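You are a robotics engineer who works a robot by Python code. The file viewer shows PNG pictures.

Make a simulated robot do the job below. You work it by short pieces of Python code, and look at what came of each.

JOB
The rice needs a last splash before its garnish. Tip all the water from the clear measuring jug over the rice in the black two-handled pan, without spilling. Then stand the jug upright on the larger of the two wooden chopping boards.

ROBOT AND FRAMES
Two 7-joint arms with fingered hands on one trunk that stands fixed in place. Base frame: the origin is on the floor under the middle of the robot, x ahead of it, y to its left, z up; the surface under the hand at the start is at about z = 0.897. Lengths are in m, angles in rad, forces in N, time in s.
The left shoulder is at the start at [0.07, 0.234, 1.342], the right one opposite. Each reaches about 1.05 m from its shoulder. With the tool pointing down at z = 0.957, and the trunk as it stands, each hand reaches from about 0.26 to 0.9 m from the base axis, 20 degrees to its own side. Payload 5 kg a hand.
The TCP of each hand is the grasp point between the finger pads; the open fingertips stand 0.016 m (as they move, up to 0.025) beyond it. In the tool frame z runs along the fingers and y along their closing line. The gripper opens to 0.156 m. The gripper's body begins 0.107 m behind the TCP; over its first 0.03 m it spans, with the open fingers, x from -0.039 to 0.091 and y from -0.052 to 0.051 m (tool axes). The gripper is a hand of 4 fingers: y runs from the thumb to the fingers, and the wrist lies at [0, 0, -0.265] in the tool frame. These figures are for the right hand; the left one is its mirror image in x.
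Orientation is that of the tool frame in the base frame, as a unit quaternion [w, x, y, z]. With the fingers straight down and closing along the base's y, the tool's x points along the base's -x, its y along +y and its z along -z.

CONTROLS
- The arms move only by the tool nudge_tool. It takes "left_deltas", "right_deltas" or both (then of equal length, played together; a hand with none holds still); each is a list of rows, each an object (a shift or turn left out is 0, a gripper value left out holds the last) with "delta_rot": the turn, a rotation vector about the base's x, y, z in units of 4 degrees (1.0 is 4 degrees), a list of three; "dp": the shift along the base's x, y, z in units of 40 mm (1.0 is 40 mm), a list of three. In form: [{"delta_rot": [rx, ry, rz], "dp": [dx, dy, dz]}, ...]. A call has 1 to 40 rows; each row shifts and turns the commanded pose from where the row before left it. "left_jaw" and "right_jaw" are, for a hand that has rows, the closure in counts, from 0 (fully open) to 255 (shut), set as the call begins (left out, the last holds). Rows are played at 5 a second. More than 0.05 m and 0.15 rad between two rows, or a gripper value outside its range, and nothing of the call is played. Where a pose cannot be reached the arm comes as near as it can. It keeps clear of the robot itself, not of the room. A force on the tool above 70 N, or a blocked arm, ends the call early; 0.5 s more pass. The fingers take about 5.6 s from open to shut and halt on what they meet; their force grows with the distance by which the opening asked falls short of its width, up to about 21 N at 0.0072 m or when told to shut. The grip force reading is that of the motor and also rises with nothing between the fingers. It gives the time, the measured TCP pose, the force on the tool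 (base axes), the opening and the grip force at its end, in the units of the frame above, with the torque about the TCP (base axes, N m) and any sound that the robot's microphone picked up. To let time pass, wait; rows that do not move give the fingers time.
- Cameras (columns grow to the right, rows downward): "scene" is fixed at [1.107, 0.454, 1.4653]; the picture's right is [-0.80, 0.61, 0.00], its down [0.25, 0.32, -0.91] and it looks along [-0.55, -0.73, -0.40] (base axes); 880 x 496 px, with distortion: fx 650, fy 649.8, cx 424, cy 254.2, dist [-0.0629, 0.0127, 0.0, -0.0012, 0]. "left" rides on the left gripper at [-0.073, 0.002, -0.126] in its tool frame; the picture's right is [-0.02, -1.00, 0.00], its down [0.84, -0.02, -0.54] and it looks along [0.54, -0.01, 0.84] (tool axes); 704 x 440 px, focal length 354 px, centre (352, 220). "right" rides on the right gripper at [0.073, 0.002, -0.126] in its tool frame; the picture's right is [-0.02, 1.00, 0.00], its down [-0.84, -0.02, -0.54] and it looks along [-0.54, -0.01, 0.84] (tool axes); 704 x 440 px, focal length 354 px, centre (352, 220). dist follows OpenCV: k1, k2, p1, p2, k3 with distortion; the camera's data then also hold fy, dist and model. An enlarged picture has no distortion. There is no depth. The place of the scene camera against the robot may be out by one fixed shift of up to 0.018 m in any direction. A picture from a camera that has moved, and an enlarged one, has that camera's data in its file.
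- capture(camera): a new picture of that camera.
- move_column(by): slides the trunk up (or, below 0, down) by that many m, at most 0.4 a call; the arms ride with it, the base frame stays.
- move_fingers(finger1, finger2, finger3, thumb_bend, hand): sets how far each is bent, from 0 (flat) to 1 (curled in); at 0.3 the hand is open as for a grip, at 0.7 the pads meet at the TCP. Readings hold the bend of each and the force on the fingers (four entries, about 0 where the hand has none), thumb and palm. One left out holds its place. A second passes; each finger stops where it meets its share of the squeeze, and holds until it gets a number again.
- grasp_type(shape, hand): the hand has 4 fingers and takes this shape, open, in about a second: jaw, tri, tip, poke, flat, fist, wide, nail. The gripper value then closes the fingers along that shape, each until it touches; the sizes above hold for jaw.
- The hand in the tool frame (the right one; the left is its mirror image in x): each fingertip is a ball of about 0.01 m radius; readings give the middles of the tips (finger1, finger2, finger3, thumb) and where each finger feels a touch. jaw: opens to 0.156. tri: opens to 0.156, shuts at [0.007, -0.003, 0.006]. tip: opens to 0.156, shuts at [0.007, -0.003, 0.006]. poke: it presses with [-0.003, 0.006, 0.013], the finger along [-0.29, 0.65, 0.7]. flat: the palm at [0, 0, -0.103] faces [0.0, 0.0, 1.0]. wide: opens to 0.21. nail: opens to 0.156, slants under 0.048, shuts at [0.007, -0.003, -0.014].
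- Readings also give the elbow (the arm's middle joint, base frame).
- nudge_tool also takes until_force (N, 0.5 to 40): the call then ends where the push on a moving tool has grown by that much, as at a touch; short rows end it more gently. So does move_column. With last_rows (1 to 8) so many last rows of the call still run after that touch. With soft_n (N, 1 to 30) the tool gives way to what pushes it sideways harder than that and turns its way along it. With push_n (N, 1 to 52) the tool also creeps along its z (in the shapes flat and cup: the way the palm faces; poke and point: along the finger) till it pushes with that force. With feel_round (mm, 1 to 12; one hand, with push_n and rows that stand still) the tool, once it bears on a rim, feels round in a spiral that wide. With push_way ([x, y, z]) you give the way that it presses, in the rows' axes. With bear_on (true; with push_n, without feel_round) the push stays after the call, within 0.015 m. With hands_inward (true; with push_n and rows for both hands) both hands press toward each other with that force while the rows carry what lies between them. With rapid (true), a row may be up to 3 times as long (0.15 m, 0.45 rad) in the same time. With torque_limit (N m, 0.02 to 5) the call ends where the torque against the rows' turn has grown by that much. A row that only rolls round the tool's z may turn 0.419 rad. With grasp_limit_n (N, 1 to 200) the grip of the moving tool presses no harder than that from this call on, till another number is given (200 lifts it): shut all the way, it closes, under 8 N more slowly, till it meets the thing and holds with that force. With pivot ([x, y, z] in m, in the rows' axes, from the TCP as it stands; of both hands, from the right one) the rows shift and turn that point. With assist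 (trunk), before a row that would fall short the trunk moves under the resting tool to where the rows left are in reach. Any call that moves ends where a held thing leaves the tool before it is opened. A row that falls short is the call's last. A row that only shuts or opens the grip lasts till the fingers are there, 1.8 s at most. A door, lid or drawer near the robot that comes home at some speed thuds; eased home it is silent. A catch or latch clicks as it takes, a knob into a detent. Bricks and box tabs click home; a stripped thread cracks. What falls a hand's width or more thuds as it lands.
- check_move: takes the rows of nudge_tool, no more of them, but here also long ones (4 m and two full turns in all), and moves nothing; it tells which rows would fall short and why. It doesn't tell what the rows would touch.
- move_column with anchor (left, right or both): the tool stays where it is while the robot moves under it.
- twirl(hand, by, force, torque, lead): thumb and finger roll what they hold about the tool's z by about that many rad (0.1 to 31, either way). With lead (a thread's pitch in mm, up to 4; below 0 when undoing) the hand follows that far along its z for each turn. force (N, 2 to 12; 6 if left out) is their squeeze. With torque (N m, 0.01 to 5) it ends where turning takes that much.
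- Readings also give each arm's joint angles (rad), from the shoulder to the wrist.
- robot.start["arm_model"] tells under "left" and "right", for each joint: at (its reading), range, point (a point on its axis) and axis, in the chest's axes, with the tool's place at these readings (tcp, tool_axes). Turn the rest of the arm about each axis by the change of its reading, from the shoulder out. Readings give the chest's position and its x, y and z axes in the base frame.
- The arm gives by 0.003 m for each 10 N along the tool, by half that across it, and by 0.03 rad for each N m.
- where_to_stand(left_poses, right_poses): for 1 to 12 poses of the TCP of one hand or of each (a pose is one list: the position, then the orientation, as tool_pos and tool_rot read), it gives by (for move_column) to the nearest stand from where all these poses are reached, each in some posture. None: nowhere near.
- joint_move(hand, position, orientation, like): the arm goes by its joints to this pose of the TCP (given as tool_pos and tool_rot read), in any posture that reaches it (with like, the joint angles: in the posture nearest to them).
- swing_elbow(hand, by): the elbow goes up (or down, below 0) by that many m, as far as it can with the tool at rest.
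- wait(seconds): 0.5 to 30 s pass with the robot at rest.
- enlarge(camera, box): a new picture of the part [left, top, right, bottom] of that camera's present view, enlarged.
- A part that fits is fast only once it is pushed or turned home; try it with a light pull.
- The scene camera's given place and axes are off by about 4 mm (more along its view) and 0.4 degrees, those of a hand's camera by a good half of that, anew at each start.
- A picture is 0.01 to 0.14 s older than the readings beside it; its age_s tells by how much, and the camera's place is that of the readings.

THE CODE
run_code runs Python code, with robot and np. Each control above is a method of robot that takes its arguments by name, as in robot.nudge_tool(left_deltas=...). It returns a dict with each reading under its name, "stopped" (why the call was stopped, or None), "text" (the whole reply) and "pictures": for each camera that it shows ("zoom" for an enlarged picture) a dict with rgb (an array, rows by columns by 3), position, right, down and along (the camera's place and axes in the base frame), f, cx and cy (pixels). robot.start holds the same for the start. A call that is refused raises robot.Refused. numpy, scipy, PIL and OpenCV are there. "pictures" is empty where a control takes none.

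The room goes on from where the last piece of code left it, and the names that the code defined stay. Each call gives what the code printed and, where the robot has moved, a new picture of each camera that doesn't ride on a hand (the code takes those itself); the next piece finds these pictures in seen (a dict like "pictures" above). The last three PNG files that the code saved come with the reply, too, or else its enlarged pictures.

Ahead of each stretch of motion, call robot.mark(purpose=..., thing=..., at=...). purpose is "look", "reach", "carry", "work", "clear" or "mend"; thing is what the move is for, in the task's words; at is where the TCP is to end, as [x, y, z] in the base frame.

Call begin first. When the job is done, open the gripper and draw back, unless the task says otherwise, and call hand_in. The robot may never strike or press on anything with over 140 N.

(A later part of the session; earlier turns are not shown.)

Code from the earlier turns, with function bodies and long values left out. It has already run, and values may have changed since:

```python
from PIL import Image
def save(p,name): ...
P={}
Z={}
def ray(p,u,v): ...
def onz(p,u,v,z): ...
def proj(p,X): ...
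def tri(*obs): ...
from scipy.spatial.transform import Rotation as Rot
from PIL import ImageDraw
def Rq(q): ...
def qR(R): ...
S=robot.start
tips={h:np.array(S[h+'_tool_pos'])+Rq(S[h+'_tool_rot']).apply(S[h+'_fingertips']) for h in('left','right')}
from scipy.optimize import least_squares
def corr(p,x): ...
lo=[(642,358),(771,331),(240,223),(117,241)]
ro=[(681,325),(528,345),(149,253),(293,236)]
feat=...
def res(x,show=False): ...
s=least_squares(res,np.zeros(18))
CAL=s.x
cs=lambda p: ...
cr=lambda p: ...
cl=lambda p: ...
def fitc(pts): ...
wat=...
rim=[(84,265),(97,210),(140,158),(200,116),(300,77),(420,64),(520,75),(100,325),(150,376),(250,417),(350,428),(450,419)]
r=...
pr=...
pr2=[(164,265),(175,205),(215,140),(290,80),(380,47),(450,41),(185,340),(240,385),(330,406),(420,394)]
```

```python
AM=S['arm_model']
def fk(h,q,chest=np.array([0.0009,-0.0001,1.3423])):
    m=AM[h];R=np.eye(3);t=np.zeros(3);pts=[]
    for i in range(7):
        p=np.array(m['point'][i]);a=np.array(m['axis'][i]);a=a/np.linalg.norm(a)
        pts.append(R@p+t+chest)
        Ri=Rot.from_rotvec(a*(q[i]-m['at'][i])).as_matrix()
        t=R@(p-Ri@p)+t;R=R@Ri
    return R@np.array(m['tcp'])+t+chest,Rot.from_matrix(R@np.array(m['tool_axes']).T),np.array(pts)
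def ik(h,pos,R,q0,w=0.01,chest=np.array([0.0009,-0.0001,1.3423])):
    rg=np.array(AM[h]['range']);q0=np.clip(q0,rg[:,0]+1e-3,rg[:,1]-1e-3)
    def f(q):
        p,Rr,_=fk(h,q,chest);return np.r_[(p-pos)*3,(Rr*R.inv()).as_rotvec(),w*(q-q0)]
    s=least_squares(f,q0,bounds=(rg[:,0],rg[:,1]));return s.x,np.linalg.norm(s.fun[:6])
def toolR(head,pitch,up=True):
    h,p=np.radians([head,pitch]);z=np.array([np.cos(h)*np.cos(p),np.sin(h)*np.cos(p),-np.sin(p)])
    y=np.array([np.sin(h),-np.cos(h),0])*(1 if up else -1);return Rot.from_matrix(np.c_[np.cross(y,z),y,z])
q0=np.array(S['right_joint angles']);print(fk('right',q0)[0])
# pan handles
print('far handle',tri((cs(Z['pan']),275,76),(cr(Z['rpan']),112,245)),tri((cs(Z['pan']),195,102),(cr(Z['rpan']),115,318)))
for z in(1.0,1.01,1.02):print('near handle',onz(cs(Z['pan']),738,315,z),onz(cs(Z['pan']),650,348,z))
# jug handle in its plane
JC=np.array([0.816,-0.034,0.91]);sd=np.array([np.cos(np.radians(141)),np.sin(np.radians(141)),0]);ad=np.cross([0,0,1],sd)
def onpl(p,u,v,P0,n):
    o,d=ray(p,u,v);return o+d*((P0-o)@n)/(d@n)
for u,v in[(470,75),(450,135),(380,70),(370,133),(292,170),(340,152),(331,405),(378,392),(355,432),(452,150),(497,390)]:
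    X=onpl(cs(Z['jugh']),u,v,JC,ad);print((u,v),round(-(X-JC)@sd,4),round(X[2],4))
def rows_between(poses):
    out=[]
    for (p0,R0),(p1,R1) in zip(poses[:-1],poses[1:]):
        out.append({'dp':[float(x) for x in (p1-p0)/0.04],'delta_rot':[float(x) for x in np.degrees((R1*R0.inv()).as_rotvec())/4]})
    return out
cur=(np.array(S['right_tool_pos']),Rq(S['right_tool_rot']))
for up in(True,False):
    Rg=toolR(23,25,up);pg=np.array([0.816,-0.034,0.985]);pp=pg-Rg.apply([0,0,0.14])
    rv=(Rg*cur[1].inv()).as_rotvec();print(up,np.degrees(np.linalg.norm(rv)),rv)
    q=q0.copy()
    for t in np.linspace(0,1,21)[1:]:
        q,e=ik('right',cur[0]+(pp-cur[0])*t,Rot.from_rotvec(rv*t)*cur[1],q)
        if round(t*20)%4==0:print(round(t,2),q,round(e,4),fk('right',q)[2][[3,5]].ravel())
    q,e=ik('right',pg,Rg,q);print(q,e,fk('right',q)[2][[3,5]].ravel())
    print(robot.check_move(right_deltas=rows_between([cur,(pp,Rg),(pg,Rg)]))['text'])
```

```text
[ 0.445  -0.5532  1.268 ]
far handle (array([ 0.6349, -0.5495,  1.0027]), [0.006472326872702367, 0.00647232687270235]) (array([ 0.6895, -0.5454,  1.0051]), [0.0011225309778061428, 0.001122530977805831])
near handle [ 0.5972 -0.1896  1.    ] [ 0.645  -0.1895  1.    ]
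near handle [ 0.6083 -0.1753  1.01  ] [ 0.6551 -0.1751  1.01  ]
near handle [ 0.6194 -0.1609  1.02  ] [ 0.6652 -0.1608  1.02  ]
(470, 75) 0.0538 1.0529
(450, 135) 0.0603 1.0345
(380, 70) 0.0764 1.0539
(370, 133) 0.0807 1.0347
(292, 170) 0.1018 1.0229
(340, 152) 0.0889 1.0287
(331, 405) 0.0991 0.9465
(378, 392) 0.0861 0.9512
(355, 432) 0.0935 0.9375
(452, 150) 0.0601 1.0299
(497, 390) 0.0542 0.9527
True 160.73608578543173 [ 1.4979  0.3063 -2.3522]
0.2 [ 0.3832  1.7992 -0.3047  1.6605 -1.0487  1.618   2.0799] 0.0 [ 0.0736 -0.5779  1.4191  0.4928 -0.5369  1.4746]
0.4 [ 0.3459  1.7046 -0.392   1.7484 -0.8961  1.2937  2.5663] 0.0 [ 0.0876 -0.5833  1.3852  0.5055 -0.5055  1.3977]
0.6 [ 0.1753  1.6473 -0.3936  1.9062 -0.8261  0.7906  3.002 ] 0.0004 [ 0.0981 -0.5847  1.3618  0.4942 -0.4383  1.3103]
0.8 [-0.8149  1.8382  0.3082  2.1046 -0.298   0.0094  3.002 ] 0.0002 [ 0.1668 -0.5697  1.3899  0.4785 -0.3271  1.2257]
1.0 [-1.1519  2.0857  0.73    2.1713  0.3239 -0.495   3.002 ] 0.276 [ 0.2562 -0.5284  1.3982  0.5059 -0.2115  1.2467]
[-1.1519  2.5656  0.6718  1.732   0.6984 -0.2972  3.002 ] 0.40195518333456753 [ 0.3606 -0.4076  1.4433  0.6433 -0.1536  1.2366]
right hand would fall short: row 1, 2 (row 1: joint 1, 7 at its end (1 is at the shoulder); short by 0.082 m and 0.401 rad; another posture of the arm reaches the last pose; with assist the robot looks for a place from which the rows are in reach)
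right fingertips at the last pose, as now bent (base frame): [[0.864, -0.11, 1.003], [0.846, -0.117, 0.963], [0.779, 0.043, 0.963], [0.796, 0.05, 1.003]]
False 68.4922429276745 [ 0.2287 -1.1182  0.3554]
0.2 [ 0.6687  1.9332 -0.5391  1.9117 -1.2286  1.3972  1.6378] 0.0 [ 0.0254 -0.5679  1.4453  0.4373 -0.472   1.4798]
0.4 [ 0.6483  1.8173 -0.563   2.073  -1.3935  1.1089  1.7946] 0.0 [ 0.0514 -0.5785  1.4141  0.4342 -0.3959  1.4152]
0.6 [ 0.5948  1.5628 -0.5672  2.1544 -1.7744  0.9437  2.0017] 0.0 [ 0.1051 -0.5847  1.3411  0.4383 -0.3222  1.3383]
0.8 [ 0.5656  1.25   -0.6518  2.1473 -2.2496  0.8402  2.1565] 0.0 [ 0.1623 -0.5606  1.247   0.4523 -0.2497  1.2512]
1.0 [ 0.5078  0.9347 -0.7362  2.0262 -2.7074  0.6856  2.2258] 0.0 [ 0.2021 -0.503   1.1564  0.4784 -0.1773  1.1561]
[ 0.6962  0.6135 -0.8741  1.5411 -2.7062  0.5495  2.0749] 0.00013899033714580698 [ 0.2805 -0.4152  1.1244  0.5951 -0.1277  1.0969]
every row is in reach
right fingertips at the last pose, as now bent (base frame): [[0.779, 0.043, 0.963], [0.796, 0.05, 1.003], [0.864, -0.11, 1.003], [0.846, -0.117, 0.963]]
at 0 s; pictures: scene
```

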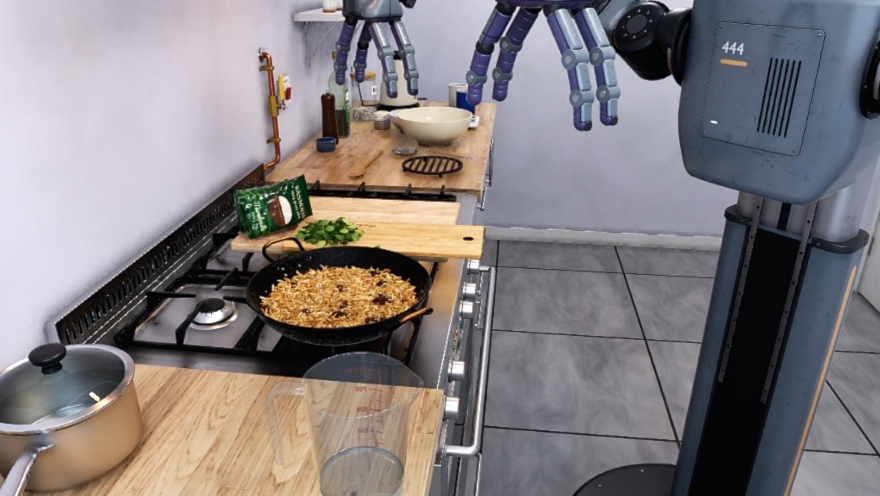

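```python
PC=np.array([0.6467,-0.364]);U=np.array([.7071,.7071,0]);N=np.array([.7071,-.7071,0])
def jugR(head,tilt): return Rot.from_euler('ZY',[head,tilt],degrees=True)
LIP=np.array([0.071,0,0.145])
def setgrasp(phi,p,hz=0.075):
    global GP,GR; GP=np.array([0,0,hz]);GR=toolR(-phi,p)
def tool_from_jug(o,Rj): return (o+Rj.apply(GP),Rj*GR)
def tool_from_lip(l,Rj): return tool_from_jug(l-Rj.apply(LIP),Rj)
HS=[([sx*0.022,sy*y,z],r) for sx in(-1,1) for sy in(-1,1) for y,z,r in[(0.066,0.012,0.011),(0.066,-0.015,0.015),(0.063,-0.055,0.017),(0.042,-0.10,0.018)]]
HS+=[([0,0,-0.135],0.058),([0,0,-0.18],0.048),([0,0,-0.22],0.048),([0,0,-0.265],0.058),([0.073,0,-0.126],0.027)]
def segd(X,a,b):
    a,b=np.array(a),np.array(b);t=np.clip((X-a)@(b-a)/((b-a)@(b-a)),0,1);return np.linalg.norm(X-a-t*(b-a))
def boxd(X,u0,u1,n0,n1,z1,z0=0):
    u,n=X@U,X@N;return np.linalg.norm([max(u0-u,0,u-u1),max(n0-n,0,n-n1),max(z0-X[2],0,X[2]-z1)])
LP=np.array(S['left_tool_pos'])
def env(X):
    return {'rim':np.hypot(np.linalg.norm(X[:2]-PC)-0.148,X[2]-0.992),
     'rice':np.hypot(max(0,np.linalg.norm(X[:2]-PC)-0.12),max(0,X[2]-0.965)),
     'ph':min(segd(X,[.605,-.175,1.012],[.68,-.175,1.012]),segd(X,[.615,-.55,1.012],[.69,-.55,1.012]))-0.005,
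     'counter':boxd(X,0.34,1.2,0.53,1.15,0.91),'hob':boxd(X,-0.56,0.34,0.50,1.15,0.90),
     'small':boxd(X,-0.14,0.012,0.495,0.878,0.968),'herbs':boxd(X,-0.11,0,0.74,0.87,0.995),'bag':boxd(X,-0.18,-0.02,0.865,1.02,1.06),
     'left':np.linalg.norm(np.maximum(0,np.abs(X-(LP+[0,0,0.134]))-[0.042,0.097,0.15]))}
JS=[[r*np.cos(a),r*np.sin(a),z] for r,z in[(0.05,0),(0.055,0.07),(0.06,0.145)] for a in np.linspace(0,2*np.pi,16,endpoint=False)]+[list(LIP),[-0.1,0,0.025],[-0.1,0,0.135]]
def clear(pose,q=None,jug=True):
    p,R=pose;sp=[(p+R.apply(c),r,'h%d'%i) for i,(c,r) in enumerate(HS)]
    if q is not None:
        pts=fk('right',q)[2];sp+=[(pts[3]+(pts[5]-pts[3])*t,0.06,'fa') for t in np.linspace(0,.9,7)]
    if jug:
        Rj=R*GR.inv();o=p-Rj.apply(GP);sp+=[(o+Rj.apply(c),0,'jug') for c in JS]
    best={}
    for X,r,n in sp:
        for k,d in env(X).items():
            if k not in best or d-r<best[k][0]:best[k]=(round(float(d-r),3),n)
    return sorted([(v[0],k,v[1]) for k,v in best.items()])[:3]
for phi,p in[(118,22)]:
    setgrasp(phi,p)
    g=tool_from_jug(JC,jugR(141,0));qg,e=ik('right',*g,np.array([0.70,0.61,-0.87,1.54,0.44,-0.55,2.07]));print('grasp',qg,e,clear(g,qg,False))
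    pre=(g[0]-g[1].apply([0,0,0.13]),g[1]);qp,e=ik('right',*pre,qg);print('pre',pre[0],qp,e,clear(pre,qp,False))
    for t in np.linspace(0,1,11):
        q=q0+(qp-q0)*t;a=fk('right',q);print(round(t,1),a[0],clear(a[:2],q,False))
    l=tool_from_jug(JC+[0,0,0.12],jugR(141,0));q,e=ik('right',*l,qg);print('lift',q,e,clear(l,q))
    for hd in(75,90,105,120,135):
        q=qg
        for T,zl in[(0,1.17),(45,1.11),(70,1.065),(90,1.055),(108,1.055)]:
            ps=tool_from_lip(np.r_[PC,zl]-jugR(hd,0).apply([0.02,0,0]),jugR(hd,T));q,e=ik('right',*ps,q);print(hd,T,q.round(2),round(e,3),fk('right',q)[2][5].round(3),clear(ps,q))
    for hd in(60,75,90):
        ps=tool_from_jug(-0.222*U+0.73*N+[0,0,0.956],jugR(hd,0));q,e=ik('right',*ps,qg);print('place',hd,q.round(2),round(e,3),fk('right',q)[2][[3,5]].ravel().round(3),clear(ps,q))
```

```text
grasp [ 0.4126  0.4109 -0.7796  1.609  -0.0249 -0.543   2.2233] 0.00018805632847830793 [(0.023, 'ph', 'h19'), (0.039, 'counter', 'h0'), (0.049, 'small', 'fa')]
pre [ 0.705  -0.0811  1.0337] [ 0.158   0.6568 -0.6764  2.0572 -0.0433 -0.6658  2.2794] 8.91861874737969e-05 [(0.003, 'ph', 'h6'), (0.053, 'rim', 'h6'), (0.07, 'small', 'fa')]
0.0 [ 0.445  -0.5532  1.268 ] [(0.208, 'bag', 'h0'), (0.25, 'herbs', 'h0'), (0.262, 'rim', 'h4')]
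0.1 [ 0.5141 -0.4727  1.2197] [(0.163, 'bag', 'h0'), (0.184, 'herbs', 'h8'), (0.184, 'ph', 'h0')]
0.2 [ 0.5691 -0.3861  1.1939] [(0.147, 'rim', 'h8'), (0.164, 'left', 'h13'), (0.167, 'herbs', 'h8')]
0.3 [ 0.6126 -0.3062  1.1879] [(0.099, 'left', 'h13'), (0.152, 'rice', 'h8'), (0.152, 'rim', 'h8')]
0.4 [ 0.6486 -0.2421  1.1939] [(0.069, 'left', 'h13'), (0.123, 'ph', 'h8'), (0.129, 'rim', 'h8')]
0.5 [ 0.6798 -0.1976  1.2013] [(0.072, 'left', 'h14'), (0.108, 'ph', 'h8'), (0.131, 'rim', 'h0')]
0.6 [ 0.7067 -0.1703  1.1995] [(0.047, 'left', 'h20'), (0.101, 'ph', 'h1'), (0.129, 'rim', 'h1')]
0.7 [ 0.7273 -0.1536  1.1812] [(0.043, 'left', 'h20'), (0.086, 'ph', 'h2'), (0.119, 'rim', 'h2')]
0.8 [ 0.737  -0.1382  1.144 ] [(0.063, 'left', 'h20'), (0.071, 'ph', 'h2'), (0.106, 'rim', 'h16')]
0.9 [ 0.731  -0.1159  1.092 ] [(0.044, 'ph', 'h16'), (0.078, 'rim', 'h16'), (0.082, 'small', 'fa')]
1.0 [ 0.7051 -0.0811  1.0337] [(0.003, 'ph', 'h6'), (0.053, 'rim', 'h6'), (0.07, 'small', 'fa')]
lift [ 0.5451  0.4731 -0.7718  1.7992  0.1529 -0.7774  2.1714] 8.192894187059968e-05 [(0.035, 'left', 'h19'), (0.06, 'small', 'fa'), (0.109, 'ph', 'h16')]
75 0 [-0.11  0.3  -0.09  2.15 -0.65 -1.27  2.52] 0.0 [ 0.444 -0.285  1.199] [(0.034, 'rim', 'jug'), (0.037, 'ph', 'jug'), (0.06, 'rice', 'jug')]
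75 45 [-0.18  0.58 -0.21  1.95 -1.09 -1.25  2.44] 0.0 [ 0.446 -0.277  1.099] [(0.032, 'rim', 'jug'), (0.033, 'ph', 'jug'), (0.06, 'rice', 'jug')]
75 70 [-0.17  0.7  -0.3   1.81 -1.33 -1.27  2.37] 0.0 [ 0.443 -0.286  1.033] [(0.015, 'rim', 'h18'), (0.016, 'small', 'fa'), (0.03, 'ph', 'jug')]
75 90 [-0.16  0.79 -0.35  1.76 -1.48 -1.26  2.22] 0.0 [ 0.44  -0.299  1.011] [(0.002, 'rim', 'h18'), (0.002, 'small', 'fa'), (0.04, 'rice', 'h17')]
75 108 [-0.15  0.87 -0.38  1.75 -1.59 -1.23  2.06] 0.0 [ 0.436 -0.314  1.004] [(-0.002, 'small', 'fa'), (0.0, 'rim', 'h18'), (0.039, 'rice', 'h18')]
90 0 [-0.17  0.35  0.02  2.2  -0.36 -1.05  2.31] 0.0 [ 0.43  -0.34   1.199] [(0.033, 'ph', 'jug'), (0.034, 'rim', 'jug'), (0.06, 'rice', 'jug')]
90 45 [-0.29  0.6  -0.06  1.97 -1.06 -0.88  2.49] 0.0 [ 0.43  -0.332  1.099] [(0.032, 'rim', 'jug'), (0.037, 'ph', 'jug'), (0.06, 'rice', 'jug')]
90 70 [-0.29  0.75 -0.14  1.81 -1.43 -0.94  2.58] 0.0 [ 0.43  -0.342  1.033] [(0.012, 'small', 'fa'), (0.015, 'rim', 'h18'), (0.027, 'ph', 'jug')]
90 90 [-0.27  0.84 -0.19  1.75 -1.63 -0.99  2.51] 0.0 [ 0.43  -0.355  1.011] [(-0.008, 'small', 'fa'), (0.002, 'rim', 'h18'), (0.04, 'rice', 'h17')]
90 108 [-0.25  0.92 -0.21  1.73 -1.78 -1.01  2.4 ] 0.0 [ 0.43  -0.37   1.004] [(-0.012, 'small', 'fa'), (0.0, 'rim', 'h18'), (0.039, 'rice', 'h18')]
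105 0 [-0.23  0.52  0.12  2.2   0.01 -0.87  2.14] 0.0 [ 0.431 -0.397  1.199] [(0.034, 'ph', 'jug'), (0.034, 'rim', 'jug'), (0.06, 'rice', 'jug')]
105 45 [-0.21  0.13  0.21  1.95 -0.77 -0.25  1.82] 0.0 [ 0.429 -0.389  1.1  ] [(0.032, 'rim', 'jug'), (0.033, 'ph', 'jug'), (0.046, 'small', 'fa')]
105 70 [-0.07 -0.22  0.42  1.8  -0.83  0.27  1.21] 0.0 [ 0.432 -0.398  1.034] [(-0.003, 'small', 'fa'), (0.015, 'rim', 'h18'), (0.03, 'ph', 'jug')]
105 90 [-0.03 -0.25  0.49  1.73 -0.83  0.55  0.9 ] 0.0 [ 0.435 -0.411  1.011] [(-0.021, 'small', 'fa'), (0.002, 'rim', 'h18'), (0.04, 'rice', 'h17')]
105 108 [-0.01 -0.21  0.51  1.68 -0.85  0.74  0.68] 0.0 [ 0.439 -0.426  1.004] [(-0.026, 'small', 'fa'), (0.0, 'rim', 'h18'), (0.039, 'rice', 'h18')]
120 0 [-0.3   0.77  0.18  2.15  0.44 -0.67  1.97] 0.0 [ 0.447 -0.451  1.199] [(0.034, 'rim', 'jug'), (0.055, 'ph', 'jug'), (0.06, 'rice', 'jug')]
120 45 [-0.23  0.39  0.17  1.94 -0.14 -0.15  1.45] 0.0 [ 0.443 -0.445  1.099] [(0.032, 'rim', 'jug'), (0.036, 'ph', 'jug'), (0.04, 'small', 'fa')]
120 70 [-0.18  0.23  0.21  1.77 -0.28  0.25  1.09] 0.0 [ 0.448 -0.453  1.033] [(-0.006, 'small', 'fa'), (0.015, 'rim', 'h18'), (0.039, 'ph', 'jug')]
120 90 [-0.14  0.2   0.24  1.68 -0.35  0.52  0.84] 0.0 [ 0.454 -0.464  1.011] [(-0.022, 'small', 'fa'), (0.002, 'rim', 'h18'), (0.029, 'herbs', 'h18')]
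120 108 [-0.11  0.22  0.25  1.61 -0.4   0.74  0.64] 0.0 [ 0.462 -0.477  1.004] [(-0.026, 'small', 'fa'), (0.0, 'rim', 'h18'), (0.018, 'herbs', 'h19')]
135 0 [-0.21  0.81  0.24  2.06  1.01 -0.68  1.44] 0.001 [ 0.476 -0.5    1.199] [(0.034, 'rim', 'jug'), (0.06, 'rice', 'jug'), (0.071, 'ph', 'jug')]
135 45 [-0.26  0.77  0.1   1.92  0.7  -0.02  0.97] 0.0 [ 0.471 -0.495  1.099] [(0.032, 'rim', 'jug'), (0.059, 'ph', 'jug'), (0.06, 'rice', 'jug')]
135 70 [-0.21  0.77 -0.04  1.75  0.52  0.4   0.75] 0.0 [ 0.478 -0.501  1.033] [(0.003, 'herbs', 'h19'), (0.007, 'small', 'h19'), (0.015, 'rim', 'h18')]
135 90 [-0.15  0.77 -0.1   1.64  0.39  0.67  0.58] 0.0 [ 0.487 -0.511  1.011] [(-0.02, 'herbs', 'h19'), (-0.015, 'small', 'h19'), (0.002, 'rim', 'h18')]
135 108 [-0.1   0.77 -0.14  1.55  0.28  0.87  0.42] 0.0 [ 0.498 -0.521  1.004] [(-0.037, 'herbs', 'h19'), (-0.022, 'small', 'h19'), (0.0, 'rim', 'h18')]
place 60 [-0.53 -0.17  0.61  2.33 -0.45 -0.75  2.23] 0.0 [-0.084 -0.193  1.028  0.229 -0.465  1.13 ] [(0.031, 'small', 'h0'), (0.036, 'herbs', 'h1'), (0.056, 'hob', 'jug')]
place 75 [-0.78 -0.02  0.69  2.37 -0.02 -0.58  2.08] 0.0 [-0.158 -0.247  1.074  0.18  -0.506  1.13 ] [(0.03, 'small', 'h0'), (0.037, 'herbs', 'h0'), (0.056, 'hob', 'jug')]
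place 90 [-1.15  0.25  0.77  2.32  0.25 -0.27  2.17] 0.001 [-0.226 -0.342  1.185  0.143 -0.558  1.13 ] [(0.031, 'small', 'h0'), (0.045, 'herbs', 'h0'), (0.056, 'hob', 'jug')]
at 0 s; pictures: none, as the robot has not moved
```

```python
def ike(pos,R,q0,ez,we=0.3):
    rg=np.array(AM['right']['range']);q0=np.clip(q0,rg[:,0]+1e-3,rg[:,1]-1e-3)
    def f(q):
        p,Rr,pts=fk('right',q);return np.r_[(p-pos)*3,(Rr*R.inv()).as_rotvec(),we*(pts[3][2]-ez),0.002*(q-q0)]
    s=least_squares(f,q0,bounds=(rg[:,0],rg[:,1]));return s.x,np.linalg.norm(s.fun[:6])
def jugR(head,tilt,dev=0): return Rot.from_euler('ZYZ',[head+dev,tilt,-dev],degrees=True)
setgrasp(114,24,0.083)
g=tool_from_jug(JC,jugR(141,0));hdv=np.array([np.cos(np.radians(27)),np.sin(np.radians(27)),0])
pre=(g[0]-0.105*hdv+[0,0,0.085],g[1]);print(pre[0])
for ez in(1.15,1.22,1.28):
    qp,e=ike(*pre,np.array([0.5,0.9,-0.8,2,0.4,-0.6,2.1]),ez);print('pre',qp,e,clear(pre,qp,False))
    for t in np.linspace(0.4,1,7):
        q=q0+(qp-q0)*t;a=fk('right',q);print('   ',round(t,1),a[0],clear(a[:2],q,False)[:2])
    q,e=ike(*g,qp,ez-0.04);print('grasp',q,e,clear(g,q,False))
    l=tool_from_jug(JC+[0,0,0.12],jugR(141,0));q,e=ike(*l,q,ez);print('lift',q,e,clear(l,q))
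    for hd in(70,):
        for T,zl in[(0,1.17),(45,1.11),(70,1.06),(90,1.05),(108,1.05)]:
            ps=tool_from_lip(np.r_[PC,zl]-jugR(hd,0).apply([0.0,0,0]),jugR(hd,T,-8));q,e=ike(*ps,q,ez-0.03);print(hd,T,q.round(2),round(e,3),fk('right',q)[2][5].round(3),clear(ps,q))
    for hd in(60,75):
        ps=tool_from_jug(-0.222*U+0.73*N+[0,0,0.956],jugR(hd,0));q,e=ike(*ps,qp,ez);print('place',hd,q.round(2),round(e,3),fk('right',q)[2][[3,5]].ravel().round(3),clear(ps,q))
```

```text
[ 0.7224 -0.0817  1.078 ]
pre [ 0.5324  0.9191 -0.964   2.0785  0.1387 -0.6464  2.4759] 7.912178655793435e-06 [(0.049, 'ph', 'h6'), (0.055, 'left', 'h19'), (0.089, 'rim', 'h6')]
    0.4 [ 0.6478 -0.2697  1.2296] [(0.081, 'left', 'h13'), (0.168, 'ph', 'h8')]
    0.5 [ 0.6821 -0.2278  1.2407] [(0.083, 'left', 'h20'), (0.154, 'ph', 'h8')]
    0.6 [ 0.7121 -0.1989  1.2412] [(0.046, 'left', 'h20'), (0.147, 'ph', 'h0')]
    0.7 [ 0.7358 -0.1767  1.2244] [(0.03, 'left', 'h20'), (0.132, 'ph', 'h1')]
    0.8 [ 0.749  -0.1533  1.1888] [(0.039, 'left', 'h20'), (0.113, 'ph', 'h2')]
    0.9 [ 0.7462 -0.1225  1.1375] [(0.064, 'left', 'h19'), (0.096, 'ph', 'h16')]
    1.0 [ 0.7224 -0.0817  1.078 ] [(0.049, 'ph', 'h6'), (0.055, 'left', 'h19')]
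grasp [ 0.6474  0.6173 -1.0754  1.6243  0.0632 -0.4931  2.4564] 4.553335956069824e-06 [(0.031, 'ph', 'h19'), (0.047, 'counter', 'h0'), (0.063, 'rim', 'fa')]
lift [ 0.7915  0.6824 -1.0426  1.8117  0.3063 -0.6947  2.3432] 4.514307171978999e-06 [(0.022, 'left', 'h19'), (0.116, 'ph', 'h16'), (0.12, 'counter', 'jug')]
70 0 [ 0.04  0.92 -0.42  2.21 -0.3  -1.57  3.  ] 0.0 [ 0.448 -0.263  1.216] [(0.043, 'rim', 'jug'), (0.048, 'ph', 'jug'), (0.06, 'rice', 'jug')]
70 45 [ 0.16  0.92 -0.65  2.03 -0.65 -1.72  2.45] 0.0 [ 0.464 -0.233  1.145] [(0.041, 'rim', 'jug'), (0.044, 'ph', 'jug'), (0.057, 'rice', 'jug')]
70 70 [ 0.23  0.91 -0.82  1.88 -0.85 -1.74  2.19] 0.0 [ 0.47  -0.223  1.079] [(0.038, 'rim', 'jug'), (0.041, 'ph', 'jug'), (0.051, 'rice', 'h2')]
70 90 [ 0.27  0.91 -0.88  1.81 -1.   -1.72  1.92] 0.0 [ 0.472 -0.219  1.054] [(0.034, 'rim', 'h18'), (0.054, 'small', 'fa'), (0.061, 'rice', 'h2')]
70 108 [ 0.28  0.9  -0.89  1.77 -1.13 -1.65  1.66] 0.0 [ 0.471 -0.22   1.039] [(0.026, 'rim', 'h18'), (0.045, 'small', 'fa'), (0.061, 'rice', 'h17')]
place 60 [-1.03  0.33  0.59  2.36 -0.41 -0.83  2.86] 0.0 [-0.195 -0.364  1.15   0.217 -0.478  1.147] [(0.032, 'small', 'jug'), (0.04, 'herbs', 'h0'), (0.056, 'hob', 'jug')]
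place 75 [-1.04  0.2   0.71  2.37 -0.05 -0.51  2.41] 0.0 [-0.21  -0.325  1.15   0.171 -0.521  1.147] [(0.032, 'small', 'jug'), (0.041, 'herbs', 'h0'), (0.056, 'hob', 'jug')]
pre [ 0.8931  1.0446 -1.3683  2.0571  0.013  -0.5741  2.8185] 1.7315476885022956e-05 [(0.049, 'ph', 'h6'), (0.055, 'left', 'h19'), (0.089, 'rim', 'h6')]
    0.4 [ 0.64   -0.2977  1.2091] [(0.105, 'left', 'h13'), (0.162, 'rim', 'h8')]
    0.5 [ 0.6742 -0.2503  1.2148] [(0.098, 'left', 'h20'), (0.14, 'ph', 'h8')]
    0.6 [ 0.7034 -0.212   1.2137] [(0.058, 'left', 'h20'), (0.121, 'ph', 'h0')]
    0.7 [ 0.726  -0.1795  1.2003] [(0.035, 'left', 'h20'), (0.11, 'ph', 'h1')]
    0.8 [ 0.7392 -0.1484  1.172 ] [(0.042, 'left', 'h20'), (0.104, 'ph', 'h2')]
    0.9 [ 0.7392 -0.1159  1.13  ] [(0.063, 'left', 'h19'), (0.093, 'ph', 'h16')]
    1.0 [ 0.7224 -0.0817  1.078 ] [(0.049, 'ph', 'h6'), (0.055, 'left', 'h19')]
grasp [ 0.9506  0.7277 -1.4737  1.5905 -0.1286 -0.4297  2.9501] 7.838948899148025e-06 [(0.031, 'ph', 'h19'), (0.047, 'counter', 'h0'), (0.07, 'rim', 'fa')]
lift [ 1.0775  0.7958 -1.397   1.8014  0.2448 -0.5948  2.6615] 8.865457748977207e-06 [(0.016, 'left', 'fa'), (0.116, 'ph', 'h16'), (0.12, 'counter', 'jug')]
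70 0 [ 0.04  0.93 -0.42  2.21 -0.29 -1.57  3.  ] 0.003 [ 0.448 -0.263  1.216] [(0.043, 'rim', 'jug'), (0.048, 'ph', 'jug'), (0.06, 'rice', 'jug')]
70 45 [ 0.47  1.12 -1.03  2.06 -0.44 -1.83  2.65] 0.0 [ 0.464 -0.233  1.145] [(0.041, 'rim', 'jug'), (0.044, 'ph', 'jug'), (0.057, 'rice', 'jug')]
70 70 [ 0.63  1.07 -1.3   1.91 -0.6  -1.89  2.37] 0.0 [ 0.47  -0.223  1.079] [(0.038, 'rim', 'jug'), (0.041, 'ph', 'jug'), (0.051, 'rice', 'h2')]
70 90 [ 0.7   1.05 -1.4   1.84 -0.74 -1.9   2.07] 0.0 [ 0.472 -0.219  1.054] [(0.034, 'rim', 'h18'), (0.061, 'rice', 'h2'), (0.073, 'ph', 'jug')]
70 108 [ 0.72  1.04 -1.44  1.8  -0.88 -1.85  1.79] 0.0 [ 0.471 -0.22   1.039] [(0.026, 'rim', 'h18'), (0.061, 'rice', 'h17'), (0.068, 'small', 'fa')]
place 60 [ 1.97  2.57 -2.48  2.36 -0.29 -0.98  3.  ] 0.091 [-0.18  -0.442  1.207  0.243 -0.484  1.167] [(0.032, 'small', 'jug'), (0.04, 'herbs', 'h0'), (0.056, 'hob', 'jug')]
place 75 [ 1.76  2.57 -2.33  2.31 -0.23 -0.58  3.  ] 0.108 [-0.202 -0.445  1.268  0.205 -0.53   1.166] [(0.032, 'small', 'jug'), (0.041, 'herbs', 'h0'), (0.056, 'hob', 'jug')]
pre [ 1.1283  1.0712 -1.6231  2.0443 -0.0615 -0.546   3.002 ] 0.0013496962764134696 [(0.049, 'ph', 'h6'), (0.055, 'left', 'h19'), (0.089, 'rim', 'h6')]
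    0.4 [ 0.6369 -0.3085  1.1983] [(0.118, 'left', 'h13'), (0.156, 'rim', 'h8')]
    0.5 [ 0.6712 -0.2577  1.2018] [(0.103, 'left', 'h20'), (0.133, 'ph', 'h8')]
    0.6 [ 0.6998 -0.2145  1.2001] [(0.06, 'left', 'h20'), (0.109, 'ph', 'h0')]
    0.7 [ 0.7215 -0.1767  1.188 ] [(0.036, 'left', 'h20'), (0.101, 'ph', 'h1')]
    0.8 [ 0.7344 -0.1421  1.1631] [(0.043, 'left', 'h20'), (0.1, 'ph', 'h2')]
    0.9 [ 0.7355 -0.11    1.1255] [(0.061, 'left', 'h19'), (0.091, 'ph', 'h16')]
    1.0 [ 0.7225 -0.0817  1.0782] [(0.05, 'ph', 'h6'), (0.055, 'left', 'h19')]
grasp [ 0.9922  0.7343 -1.5243  1.5881 -0.1444 -0.426   3.002 ] 0.0028399268413689745 [(0.031, 'ph', 'h19'), (0.047, 'counter', 'h0'), (0.071, 'rim', 'fa')]
lift [ 1.3492  0.824  -1.7224  1.7855  0.1514 -0.5206  2.9536] 4.4154959340356256e-06 [(0.01, 'left', 'fa'), (0.116, 'ph', 'h16'), (0.12, 'counter', 'jug')]
70 0 [ 0.04  0.93 -0.42  2.22 -0.29 -1.57  3.  ] 0.005 [ 0.448 -0.264  1.217] [(0.043, 'rim', 'jug'), (0.048, 'ph', 'jug'), (0.06, 'rice', 'jug')]
70 45 [ 0.92  1.21 -1.54  2.09 -0.26 -1.88  2.81] 0.0 [ 0.464 -0.233  1.145] [(0.041, 'rim', 'jug'), (0.044, 'ph', 'jug'), (0.057, 'rice', 'jug')]
70 70 [ 1.09  1.11 -1.84  1.95 -0.38 -1.98  2.54] 0.0 [ 0.47  -0.223  1.079] [(0.038, 'rim', 'jug'), (0.041, 'ph', 'jug'), (0.051, 'rice', 'h2')]
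70 90 [ 1.13  1.06 -1.91  1.87 -0.51 -2.01  2.23] 0.0 [ 0.472 -0.219  1.054] [(0.034, 'rim', 'h18'), (0.061, 'rice', 'h2'), (0.073, 'ph', 'jug')]
70 108 [ 1.17  1.04 -1.97  1.83 -0.64 -1.98  1.94] 0.0 [ 0.471 -0.22   1.039] [(0.026, 'rim', 'h18'), (0.061, 'rice', 'h17'), (0.081, 'ph', 'h19')]
place 60 [ 1.97  2.57 -2.48  2.36 -0.28 -0.97  3.  ] 0.091 [-0.181 -0.442  1.209  0.243 -0.484  1.167] [(0.032, 'small', 'jug'), (0.04, 'herbs', 'h0'), (0.056, 'hob', 'jug')]
place 75 [ 1.75  2.57 -2.33  2.32 -0.22 -0.58  3.  ] 0.108 [-0.202 -0.445  1.27   0.204 -0.53   1.167] [(0.032, 'small', 'jug'), (0.041, 'herbs', 'h0'), (0.056, 'hob', 'jug')]
at 0 s; pictures: none, as the robot has not moved
```

```python
rg=np.array(AM['right']['range'])
for n_ in(0.70,0.76):
  for hd in(80,95,110,125):
    ps=tool_from_jug(-0.222*U+n_*N+[0,0,0.956],jugR(hd,0));q=np.array([-0.4,0.5,0.4,2.1,0.2,-0.7,2.0])
    for ez in(1.03,1.08,1.14,1.2):
        q,e=ike(*ps,q,ez);print(n_,hd,ez,q.round(2),round(e,3),'marg',np.minimum(q-rg[:,0],rg[:,1]-q).min().round(2),fk('right',q)[2][[3,5]].ravel().round(2),clear(ps,q)[:2])
```

```text
0.7 80 1.03 [-0.5  -0.29  0.95  2.5   0.58 -0.86  1.26] 0.0 marg 0.01 [-0.08 -0.16  1.03  0.14 -0.52  1.15] [(0.033, 'small', 'jug'), (0.056, 'hob', 'jug')]
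0.7 80 1.08 [-0.79 -0.12  0.83  2.49  0.49 -0.64  1.58] 0.0 marg 0.02 [-0.16 -0.22  1.08  0.14 -0.52  1.15] [(0.033, 'small', 'jug'), (0.056, 'hob', 'jug')]
0.7 80 1.14 [-1.02  0.04  0.76  2.46  0.28 -0.47  1.97] 0.0 marg 0.06 [-0.22 -0.27  1.14  0.14 -0.52  1.15] [(0.033, 'small', 'jug'), (0.056, 'hob', 'jug')]
0.7 80 1.2 [-1.15  0.14  0.74  2.42  0.07 -0.39  2.29] 0.0 marg 0.0 [-0.23 -0.3   1.18  0.14 -0.52  1.15] [(0.033, 'small', 'jug'), (0.056, 'hob', 'jug')]
0.7 95 1.03 [-0.52 -0.16  1.14  2.42  1.07 -1.02  0.96] 0.0 marg 0.09 [-0.09 -0.21  1.03  0.11 -0.57  1.15] [(0.032, 'small', 'jug'), (0.056, 'hob', 'jug')]
0.7 95 1.08 [-0.78 -0.05  1.05  2.43  1.13 -0.79  1.08] 0.0 marg 0.09 [-0.16 -0.24  1.08  0.11 -0.57  1.15] [(0.032, 'small', 'jug'), (0.056, 'hob', 'jug')]
0.7 95 1.14 [-1.    0.07  0.99  2.43  1.15 -0.57  1.21] 0.0 marg 0.09 [-0.21 -0.28  1.14  0.11 -0.57  1.15] [(0.032, 'small', 'jug'), (0.056, 'hob', 'jug')]
0.7 95 1.2 [-1.15  0.15  0.96  2.43  1.13 -0.42  1.32] 0.0 marg 0.0 [-0.24 -0.31  1.19  0.11 -0.57  1.15] [(0.032, 'small', 'jug'), (0.056, 'hob', 'jug')]
0.7 110 1.03 [-0.51 -0.01  1.26  2.27  1.39 -1.23  0.74] 0.0 marg 0.24 [-0.09 -0.26  1.03  0.1  -0.64  1.15] [(0.032, 'small', 'jug'), (0.056, 'hob', 'jug')]
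0.7 110 1.08 [-0.75  0.07  1.19  2.28  1.53 -1.01  0.77] 0.0 marg 0.24 [-0.16 -0.29  1.08  0.1  -0.64  1.15] [(0.032, 'small', 'jug'), (0.056, 'hob', 'jug')]
0.7 110 1.14 [-0.98  0.17  1.15  2.27  1.68 -0.8   0.76] 0.0 marg 0.18 [-0.2  -0.32  1.14  0.1  -0.64  1.15] [(0.032, 'small', 'jug'), (0.056, 'hob', 'jug')]
0.7 110 1.2 [-1.15  0.25  1.14  2.27  1.82 -0.64  0.72] 0.0 marg 0.0 [-0.23 -0.35  1.19  0.1  -0.64  1.15] [(0.032, 'small', 'jug'), (0.056, 'hob', 'jug')]
0.7 125 1.03 [-0.45  0.15  1.32  2.09  1.57 -1.48  0.58] 0.0 marg 0.42 [-0.07 -0.32  1.03  0.1  -0.7   1.15] [(0.033, 'small', 'jug'), (0.056, 'hob', 'jug')]
0.7 125 1.08 [-0.7   0.22  1.26  2.09  1.75 -1.26  0.56] 0.0 marg 0.43 [-0.14 -0.34  1.08  0.1  -0.7   1.15] [(0.033, 'small', 'jug'), (0.056, 'hob', 'jug')]
0.7 125 1.14 [-0.93  0.31  1.22  2.08  1.94 -1.06  0.5 ] 0.0 marg 0.22 [-0.18 -0.37  1.14  0.1  -0.7   1.15] [(0.033, 'small', 'jug'), (0.056, 'hob', 'jug')]
0.7 125 1.2 [-1.13  0.4   1.21  2.06  2.13 -0.91  0.41] 0.0 marg 0.02 [-0.21 -0.4   1.2   0.1  -0.7   1.15] [(0.033, 'small', 'jug'), (0.056, 'hob', 'jug')]
0.76 80 1.03 [-0.54 -0.04  0.88  2.36  0.5  -0.78  1.49] 0.0 marg 0.16 [-0.09 -0.25  1.03  0.18 -0.56  1.15] [(0.033, 'small', 'jug'), (0.04, 'herbs', 'h0')]
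0.76 80 1.08 [-0.78  0.11  0.81  2.34  0.4  -0.62  1.8 ] 0.0 marg 0.17 [-0.16 -0.3   1.08  0.18 -0.56  1.15] [(0.033, 'small', 'jug'), (0.04, 'herbs', 'h0')]
0.76 80 1.14 [-0.99  0.26  0.77  2.31  0.21 -0.48  2.18] 0.0 marg 0.16 [-0.19 -0.35  1.14  0.18 -0.56  1.15] [(0.033, 'small', 'jug'), (0.04, 'herbs', 'h0')]
0.76 80 1.2 [-1.15  0.38  0.77  2.27 -0.03 -0.4   2.55] 0.0 marg 0.0 [-0.21 -0.39  1.19  0.18 -0.56  1.15] [(0.033, 'small', 'jug'), (0.04, 'herbs', 'h0')]
0.76 95 1.03 [-0.52  0.03  1.07  2.29  1.02 -0.94  1.07] 0.0 marg 0.23 [-0.09 -0.27  1.03  0.15 -0.62  1.15] [(0.032, 'small', 'jug'), (0.045, 'herbs', 'h0')]
0.76 95 1.08 [-0.75  0.15  1.01  2.29  1.07 -0.73  1.2 ] 0.0 marg 0.22 [-0.15 -0.31  1.08  0.15 -0.62  1.15] [(0.032, 'small', 'jug'), (0.045, 'herbs', 'h0')]
0.76 95 1.14 [-0.97  0.27  0.97  2.29  1.07 -0.53  1.36] 0.0 marg 0.18 [-0.19 -0.35  1.14  0.15 -0.62  1.15] [(0.032, 'small', 'jug'), (0.045, 'herbs', 'h0')]
0.76 95 1.2 [-1.15  0.37  0.94  2.28  1.01 -0.35  1.54] 0.0 marg 0.0 [-0.21 -0.38  1.2   0.15 -0.62  1.15] [(0.032, 'small', 'jug'), (0.045, 'herbs', 'h0')]
0.76 110 1.03 [-0.46  0.15  1.2   2.13  1.35 -1.18  0.78] 0.0 marg 0.38 [-0.07 -0.32  1.03  0.14 -0.68  1.15] [(0.032, 'small', 'jug'), (0.056, 'herbs', 'h0')]
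0.76 110 1.08 [-0.71  0.25  1.14  2.14  1.5  -0.96  0.81] 0.0 marg 0.37 [-0.14 -0.35  1.08  0.14 -0.68  1.15] [(0.032, 'small', 'jug'), (0.056, 'herbs', 'h0')]
0.76 110 1.14 [-0.93  0.35  1.12  2.14  1.65 -0.76  0.81] 0.0 marg 0.22 [-0.18 -0.38  1.14  0.14 -0.68  1.15] [(0.032, 'small', 'jug'), (0.056, 'herbs', 'h0')]
0.76 110 1.2 [-1.13  0.44  1.13  2.13  1.83 -0.59  0.77] 0.0 marg 0.02 [-0.2  -0.41  1.2   0.14 -0.68  1.15] [(0.032, 'small', 'jug'), (0.056, 'herbs', 'h0')]
0.76 125 1.03 [-0.35  0.28  1.27  1.94  1.51 -1.47  0.58] 0.0 marg 0.54 [-0.03 -0.36  1.03  0.14 -0.74  1.15] [(0.033, 'small', 'jug'), (0.056, 'hob', 'jug')]
0.76 125 1.08 [-0.63  0.37  1.21  1.94  1.72 -1.24  0.57] 0.0 marg 0.52 [-0.11 -0.39  1.08  0.14 -0.74  1.15] [(0.033, 'small', 'jug'), (0.056, 'hob', 'jug')]
0.76 125 1.14 [-0.87  0.47  1.18  1.93  1.92 -1.04  0.52] 0.0 marg 0.28 [-0.15 -0.42  1.14  0.14 -0.74  1.15] [(0.033, 'small', 'jug'), (0.056, 'hob', 'jug')]
0.76 125 1.2 [-1.08  0.56  1.19  1.91  2.13 -0.89  0.43] 0.0 marg 0.07 [-0.17 -0.45  1.2   0.14 -0.74  1.15] [(0.033, 'small', 'jug'), (0.056, 'hob', 'jug')]
at 0 s; pictures: none, as the robot has not moved
```

```python
qp,e=ike(*pre,np.array([0.5,0.9,-0.8,2,0.4,-0.6,2.1]),1.15)
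def show(r):
    print(r['stopped'],'t',r['time'])
    for k in r:
        if k.startswith('right_') or k.startswith('chest p') or 'sound' in k:print(' ',k,r[k])
robot.mark(purpose='reach',thing='clear measuring jug',at=[float(x) for x in g[0]])
r=robot.joint_move(hand='right',position=[float(x) for x in pre[0]],orientation=qR(pre[1]),like=[float(x) for x in qp]);show(r);last=r
P['r1']=robot.capture(camera='right')['pictures']['right'];save(P['r1'],'r1.png')
```

```text
None t 4.7
  right_tool_pos [0.7228, -0.0819, 1.0777]
  right_tool_rot [-0.129, 0.816, 0.195, 0.529]
  right_wrist_force [0.3, 0.1, 0.5]
  right_torque [0.03, 0.0, -0.01]
  right_finger_gap 0.1559
  right_grip_force 0.1
  right_shape jaw
  right_bend [0.3, 0.3, 0.3, 0.3]
  right_finger forces [0.1, 0.0, 0.2, 0.0, 0.0, 0.0]
  right_fingertips [[0.0217, 0.0865, 0.0058], [-0.0224, 0.088, 0.0056], [-0.0219, -0.0871, 0.006], [0.0222, -0.0878, 0.0065]]
  right_joint angles [0.48, 0.883, -0.899, 2.08, 0.166, -0.665, 2.409]
  right_elbow [0.2035, -0.4887, 1.1352]
  chest position [0.001, 0.0001, 1.3425]
at 5 s; pictures: scene, r1.png
```

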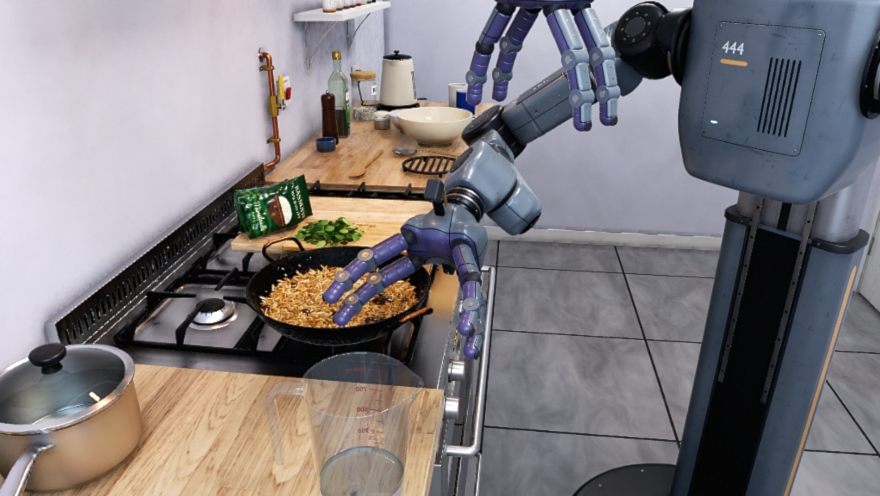

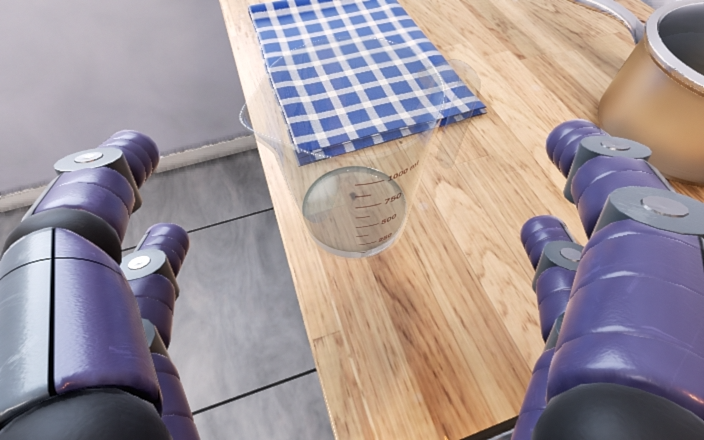

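```python
def crh(p,Rt):  # carry the right camera's correction along with the tool
    D=Rt*Rq(S['right_tool_rot']).inv();return corr(p,np.r_[D.apply(CAL[6:9]),D.apply(CAL[9:12])])
Rt=Rq(last['right_tool_rot'])
Z['r1j']=crh(robot.enlarge(camera='right',box=[210,20,510,275])['pictures']['zoom'],Rt)
def big(p,name,k=2,draw=None):
    im=Image.fromarray(p['rgb']);im=im.resize((im.width*k,im.height*k),Image.LANCZOS);d=ImageDraw.Draw(im)
    if draw is not None:
        for u,v in proj(p,np.array(draw))*k:d.ellipse([u-1.5,v-1.5,u+1.5,v+1.5],fill='red')
    im.save(name)
ring=lambda r,z,n=36:[[r*np.cos(a),r*np.sin(a),z] for a in np.linspace(0,2*np.pi,n,endpoint=False)]
JM=np.array(ring(.06,.145)+ring(.05,0)+[list(LIP),[-.094,0,.115],[-.093,0,.03],[-.075,0,.134]])
big(Z['r1j'],'a.png',2,JC+jugR(141,0).apply(JM))
Z['w']=cs(robot.enlarge(camera='scene',box=[310,80,600,370])['pictures']['zoom'])
qn=np.array(last['right_joint angles']);pts=fk('right',qn)[2]
def axes(h,q):
    m=AM[h];R=Rot.identity();out=[]
    for i in range(7):
        a=np.array(m['axis'][i]);out.append(R.apply(a));R=R*Rot.from_rotvec(a*(q[i]-m['at'][i]))
    return np.array(out)
ax=axes('right',qn);print(pts[5],ax[5])
big(Z['w'],'b.png',2,[pts[5]+ax[5]*t for t in np.arange(-0.12,0.121,0.02)]+list(pts[3:]))
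```

```text
[ 0.5082 -0.1916  1.1862] [ 0.5748 -0.461   0.676 ]
at 5 s; pictures: a.png, b.png
```

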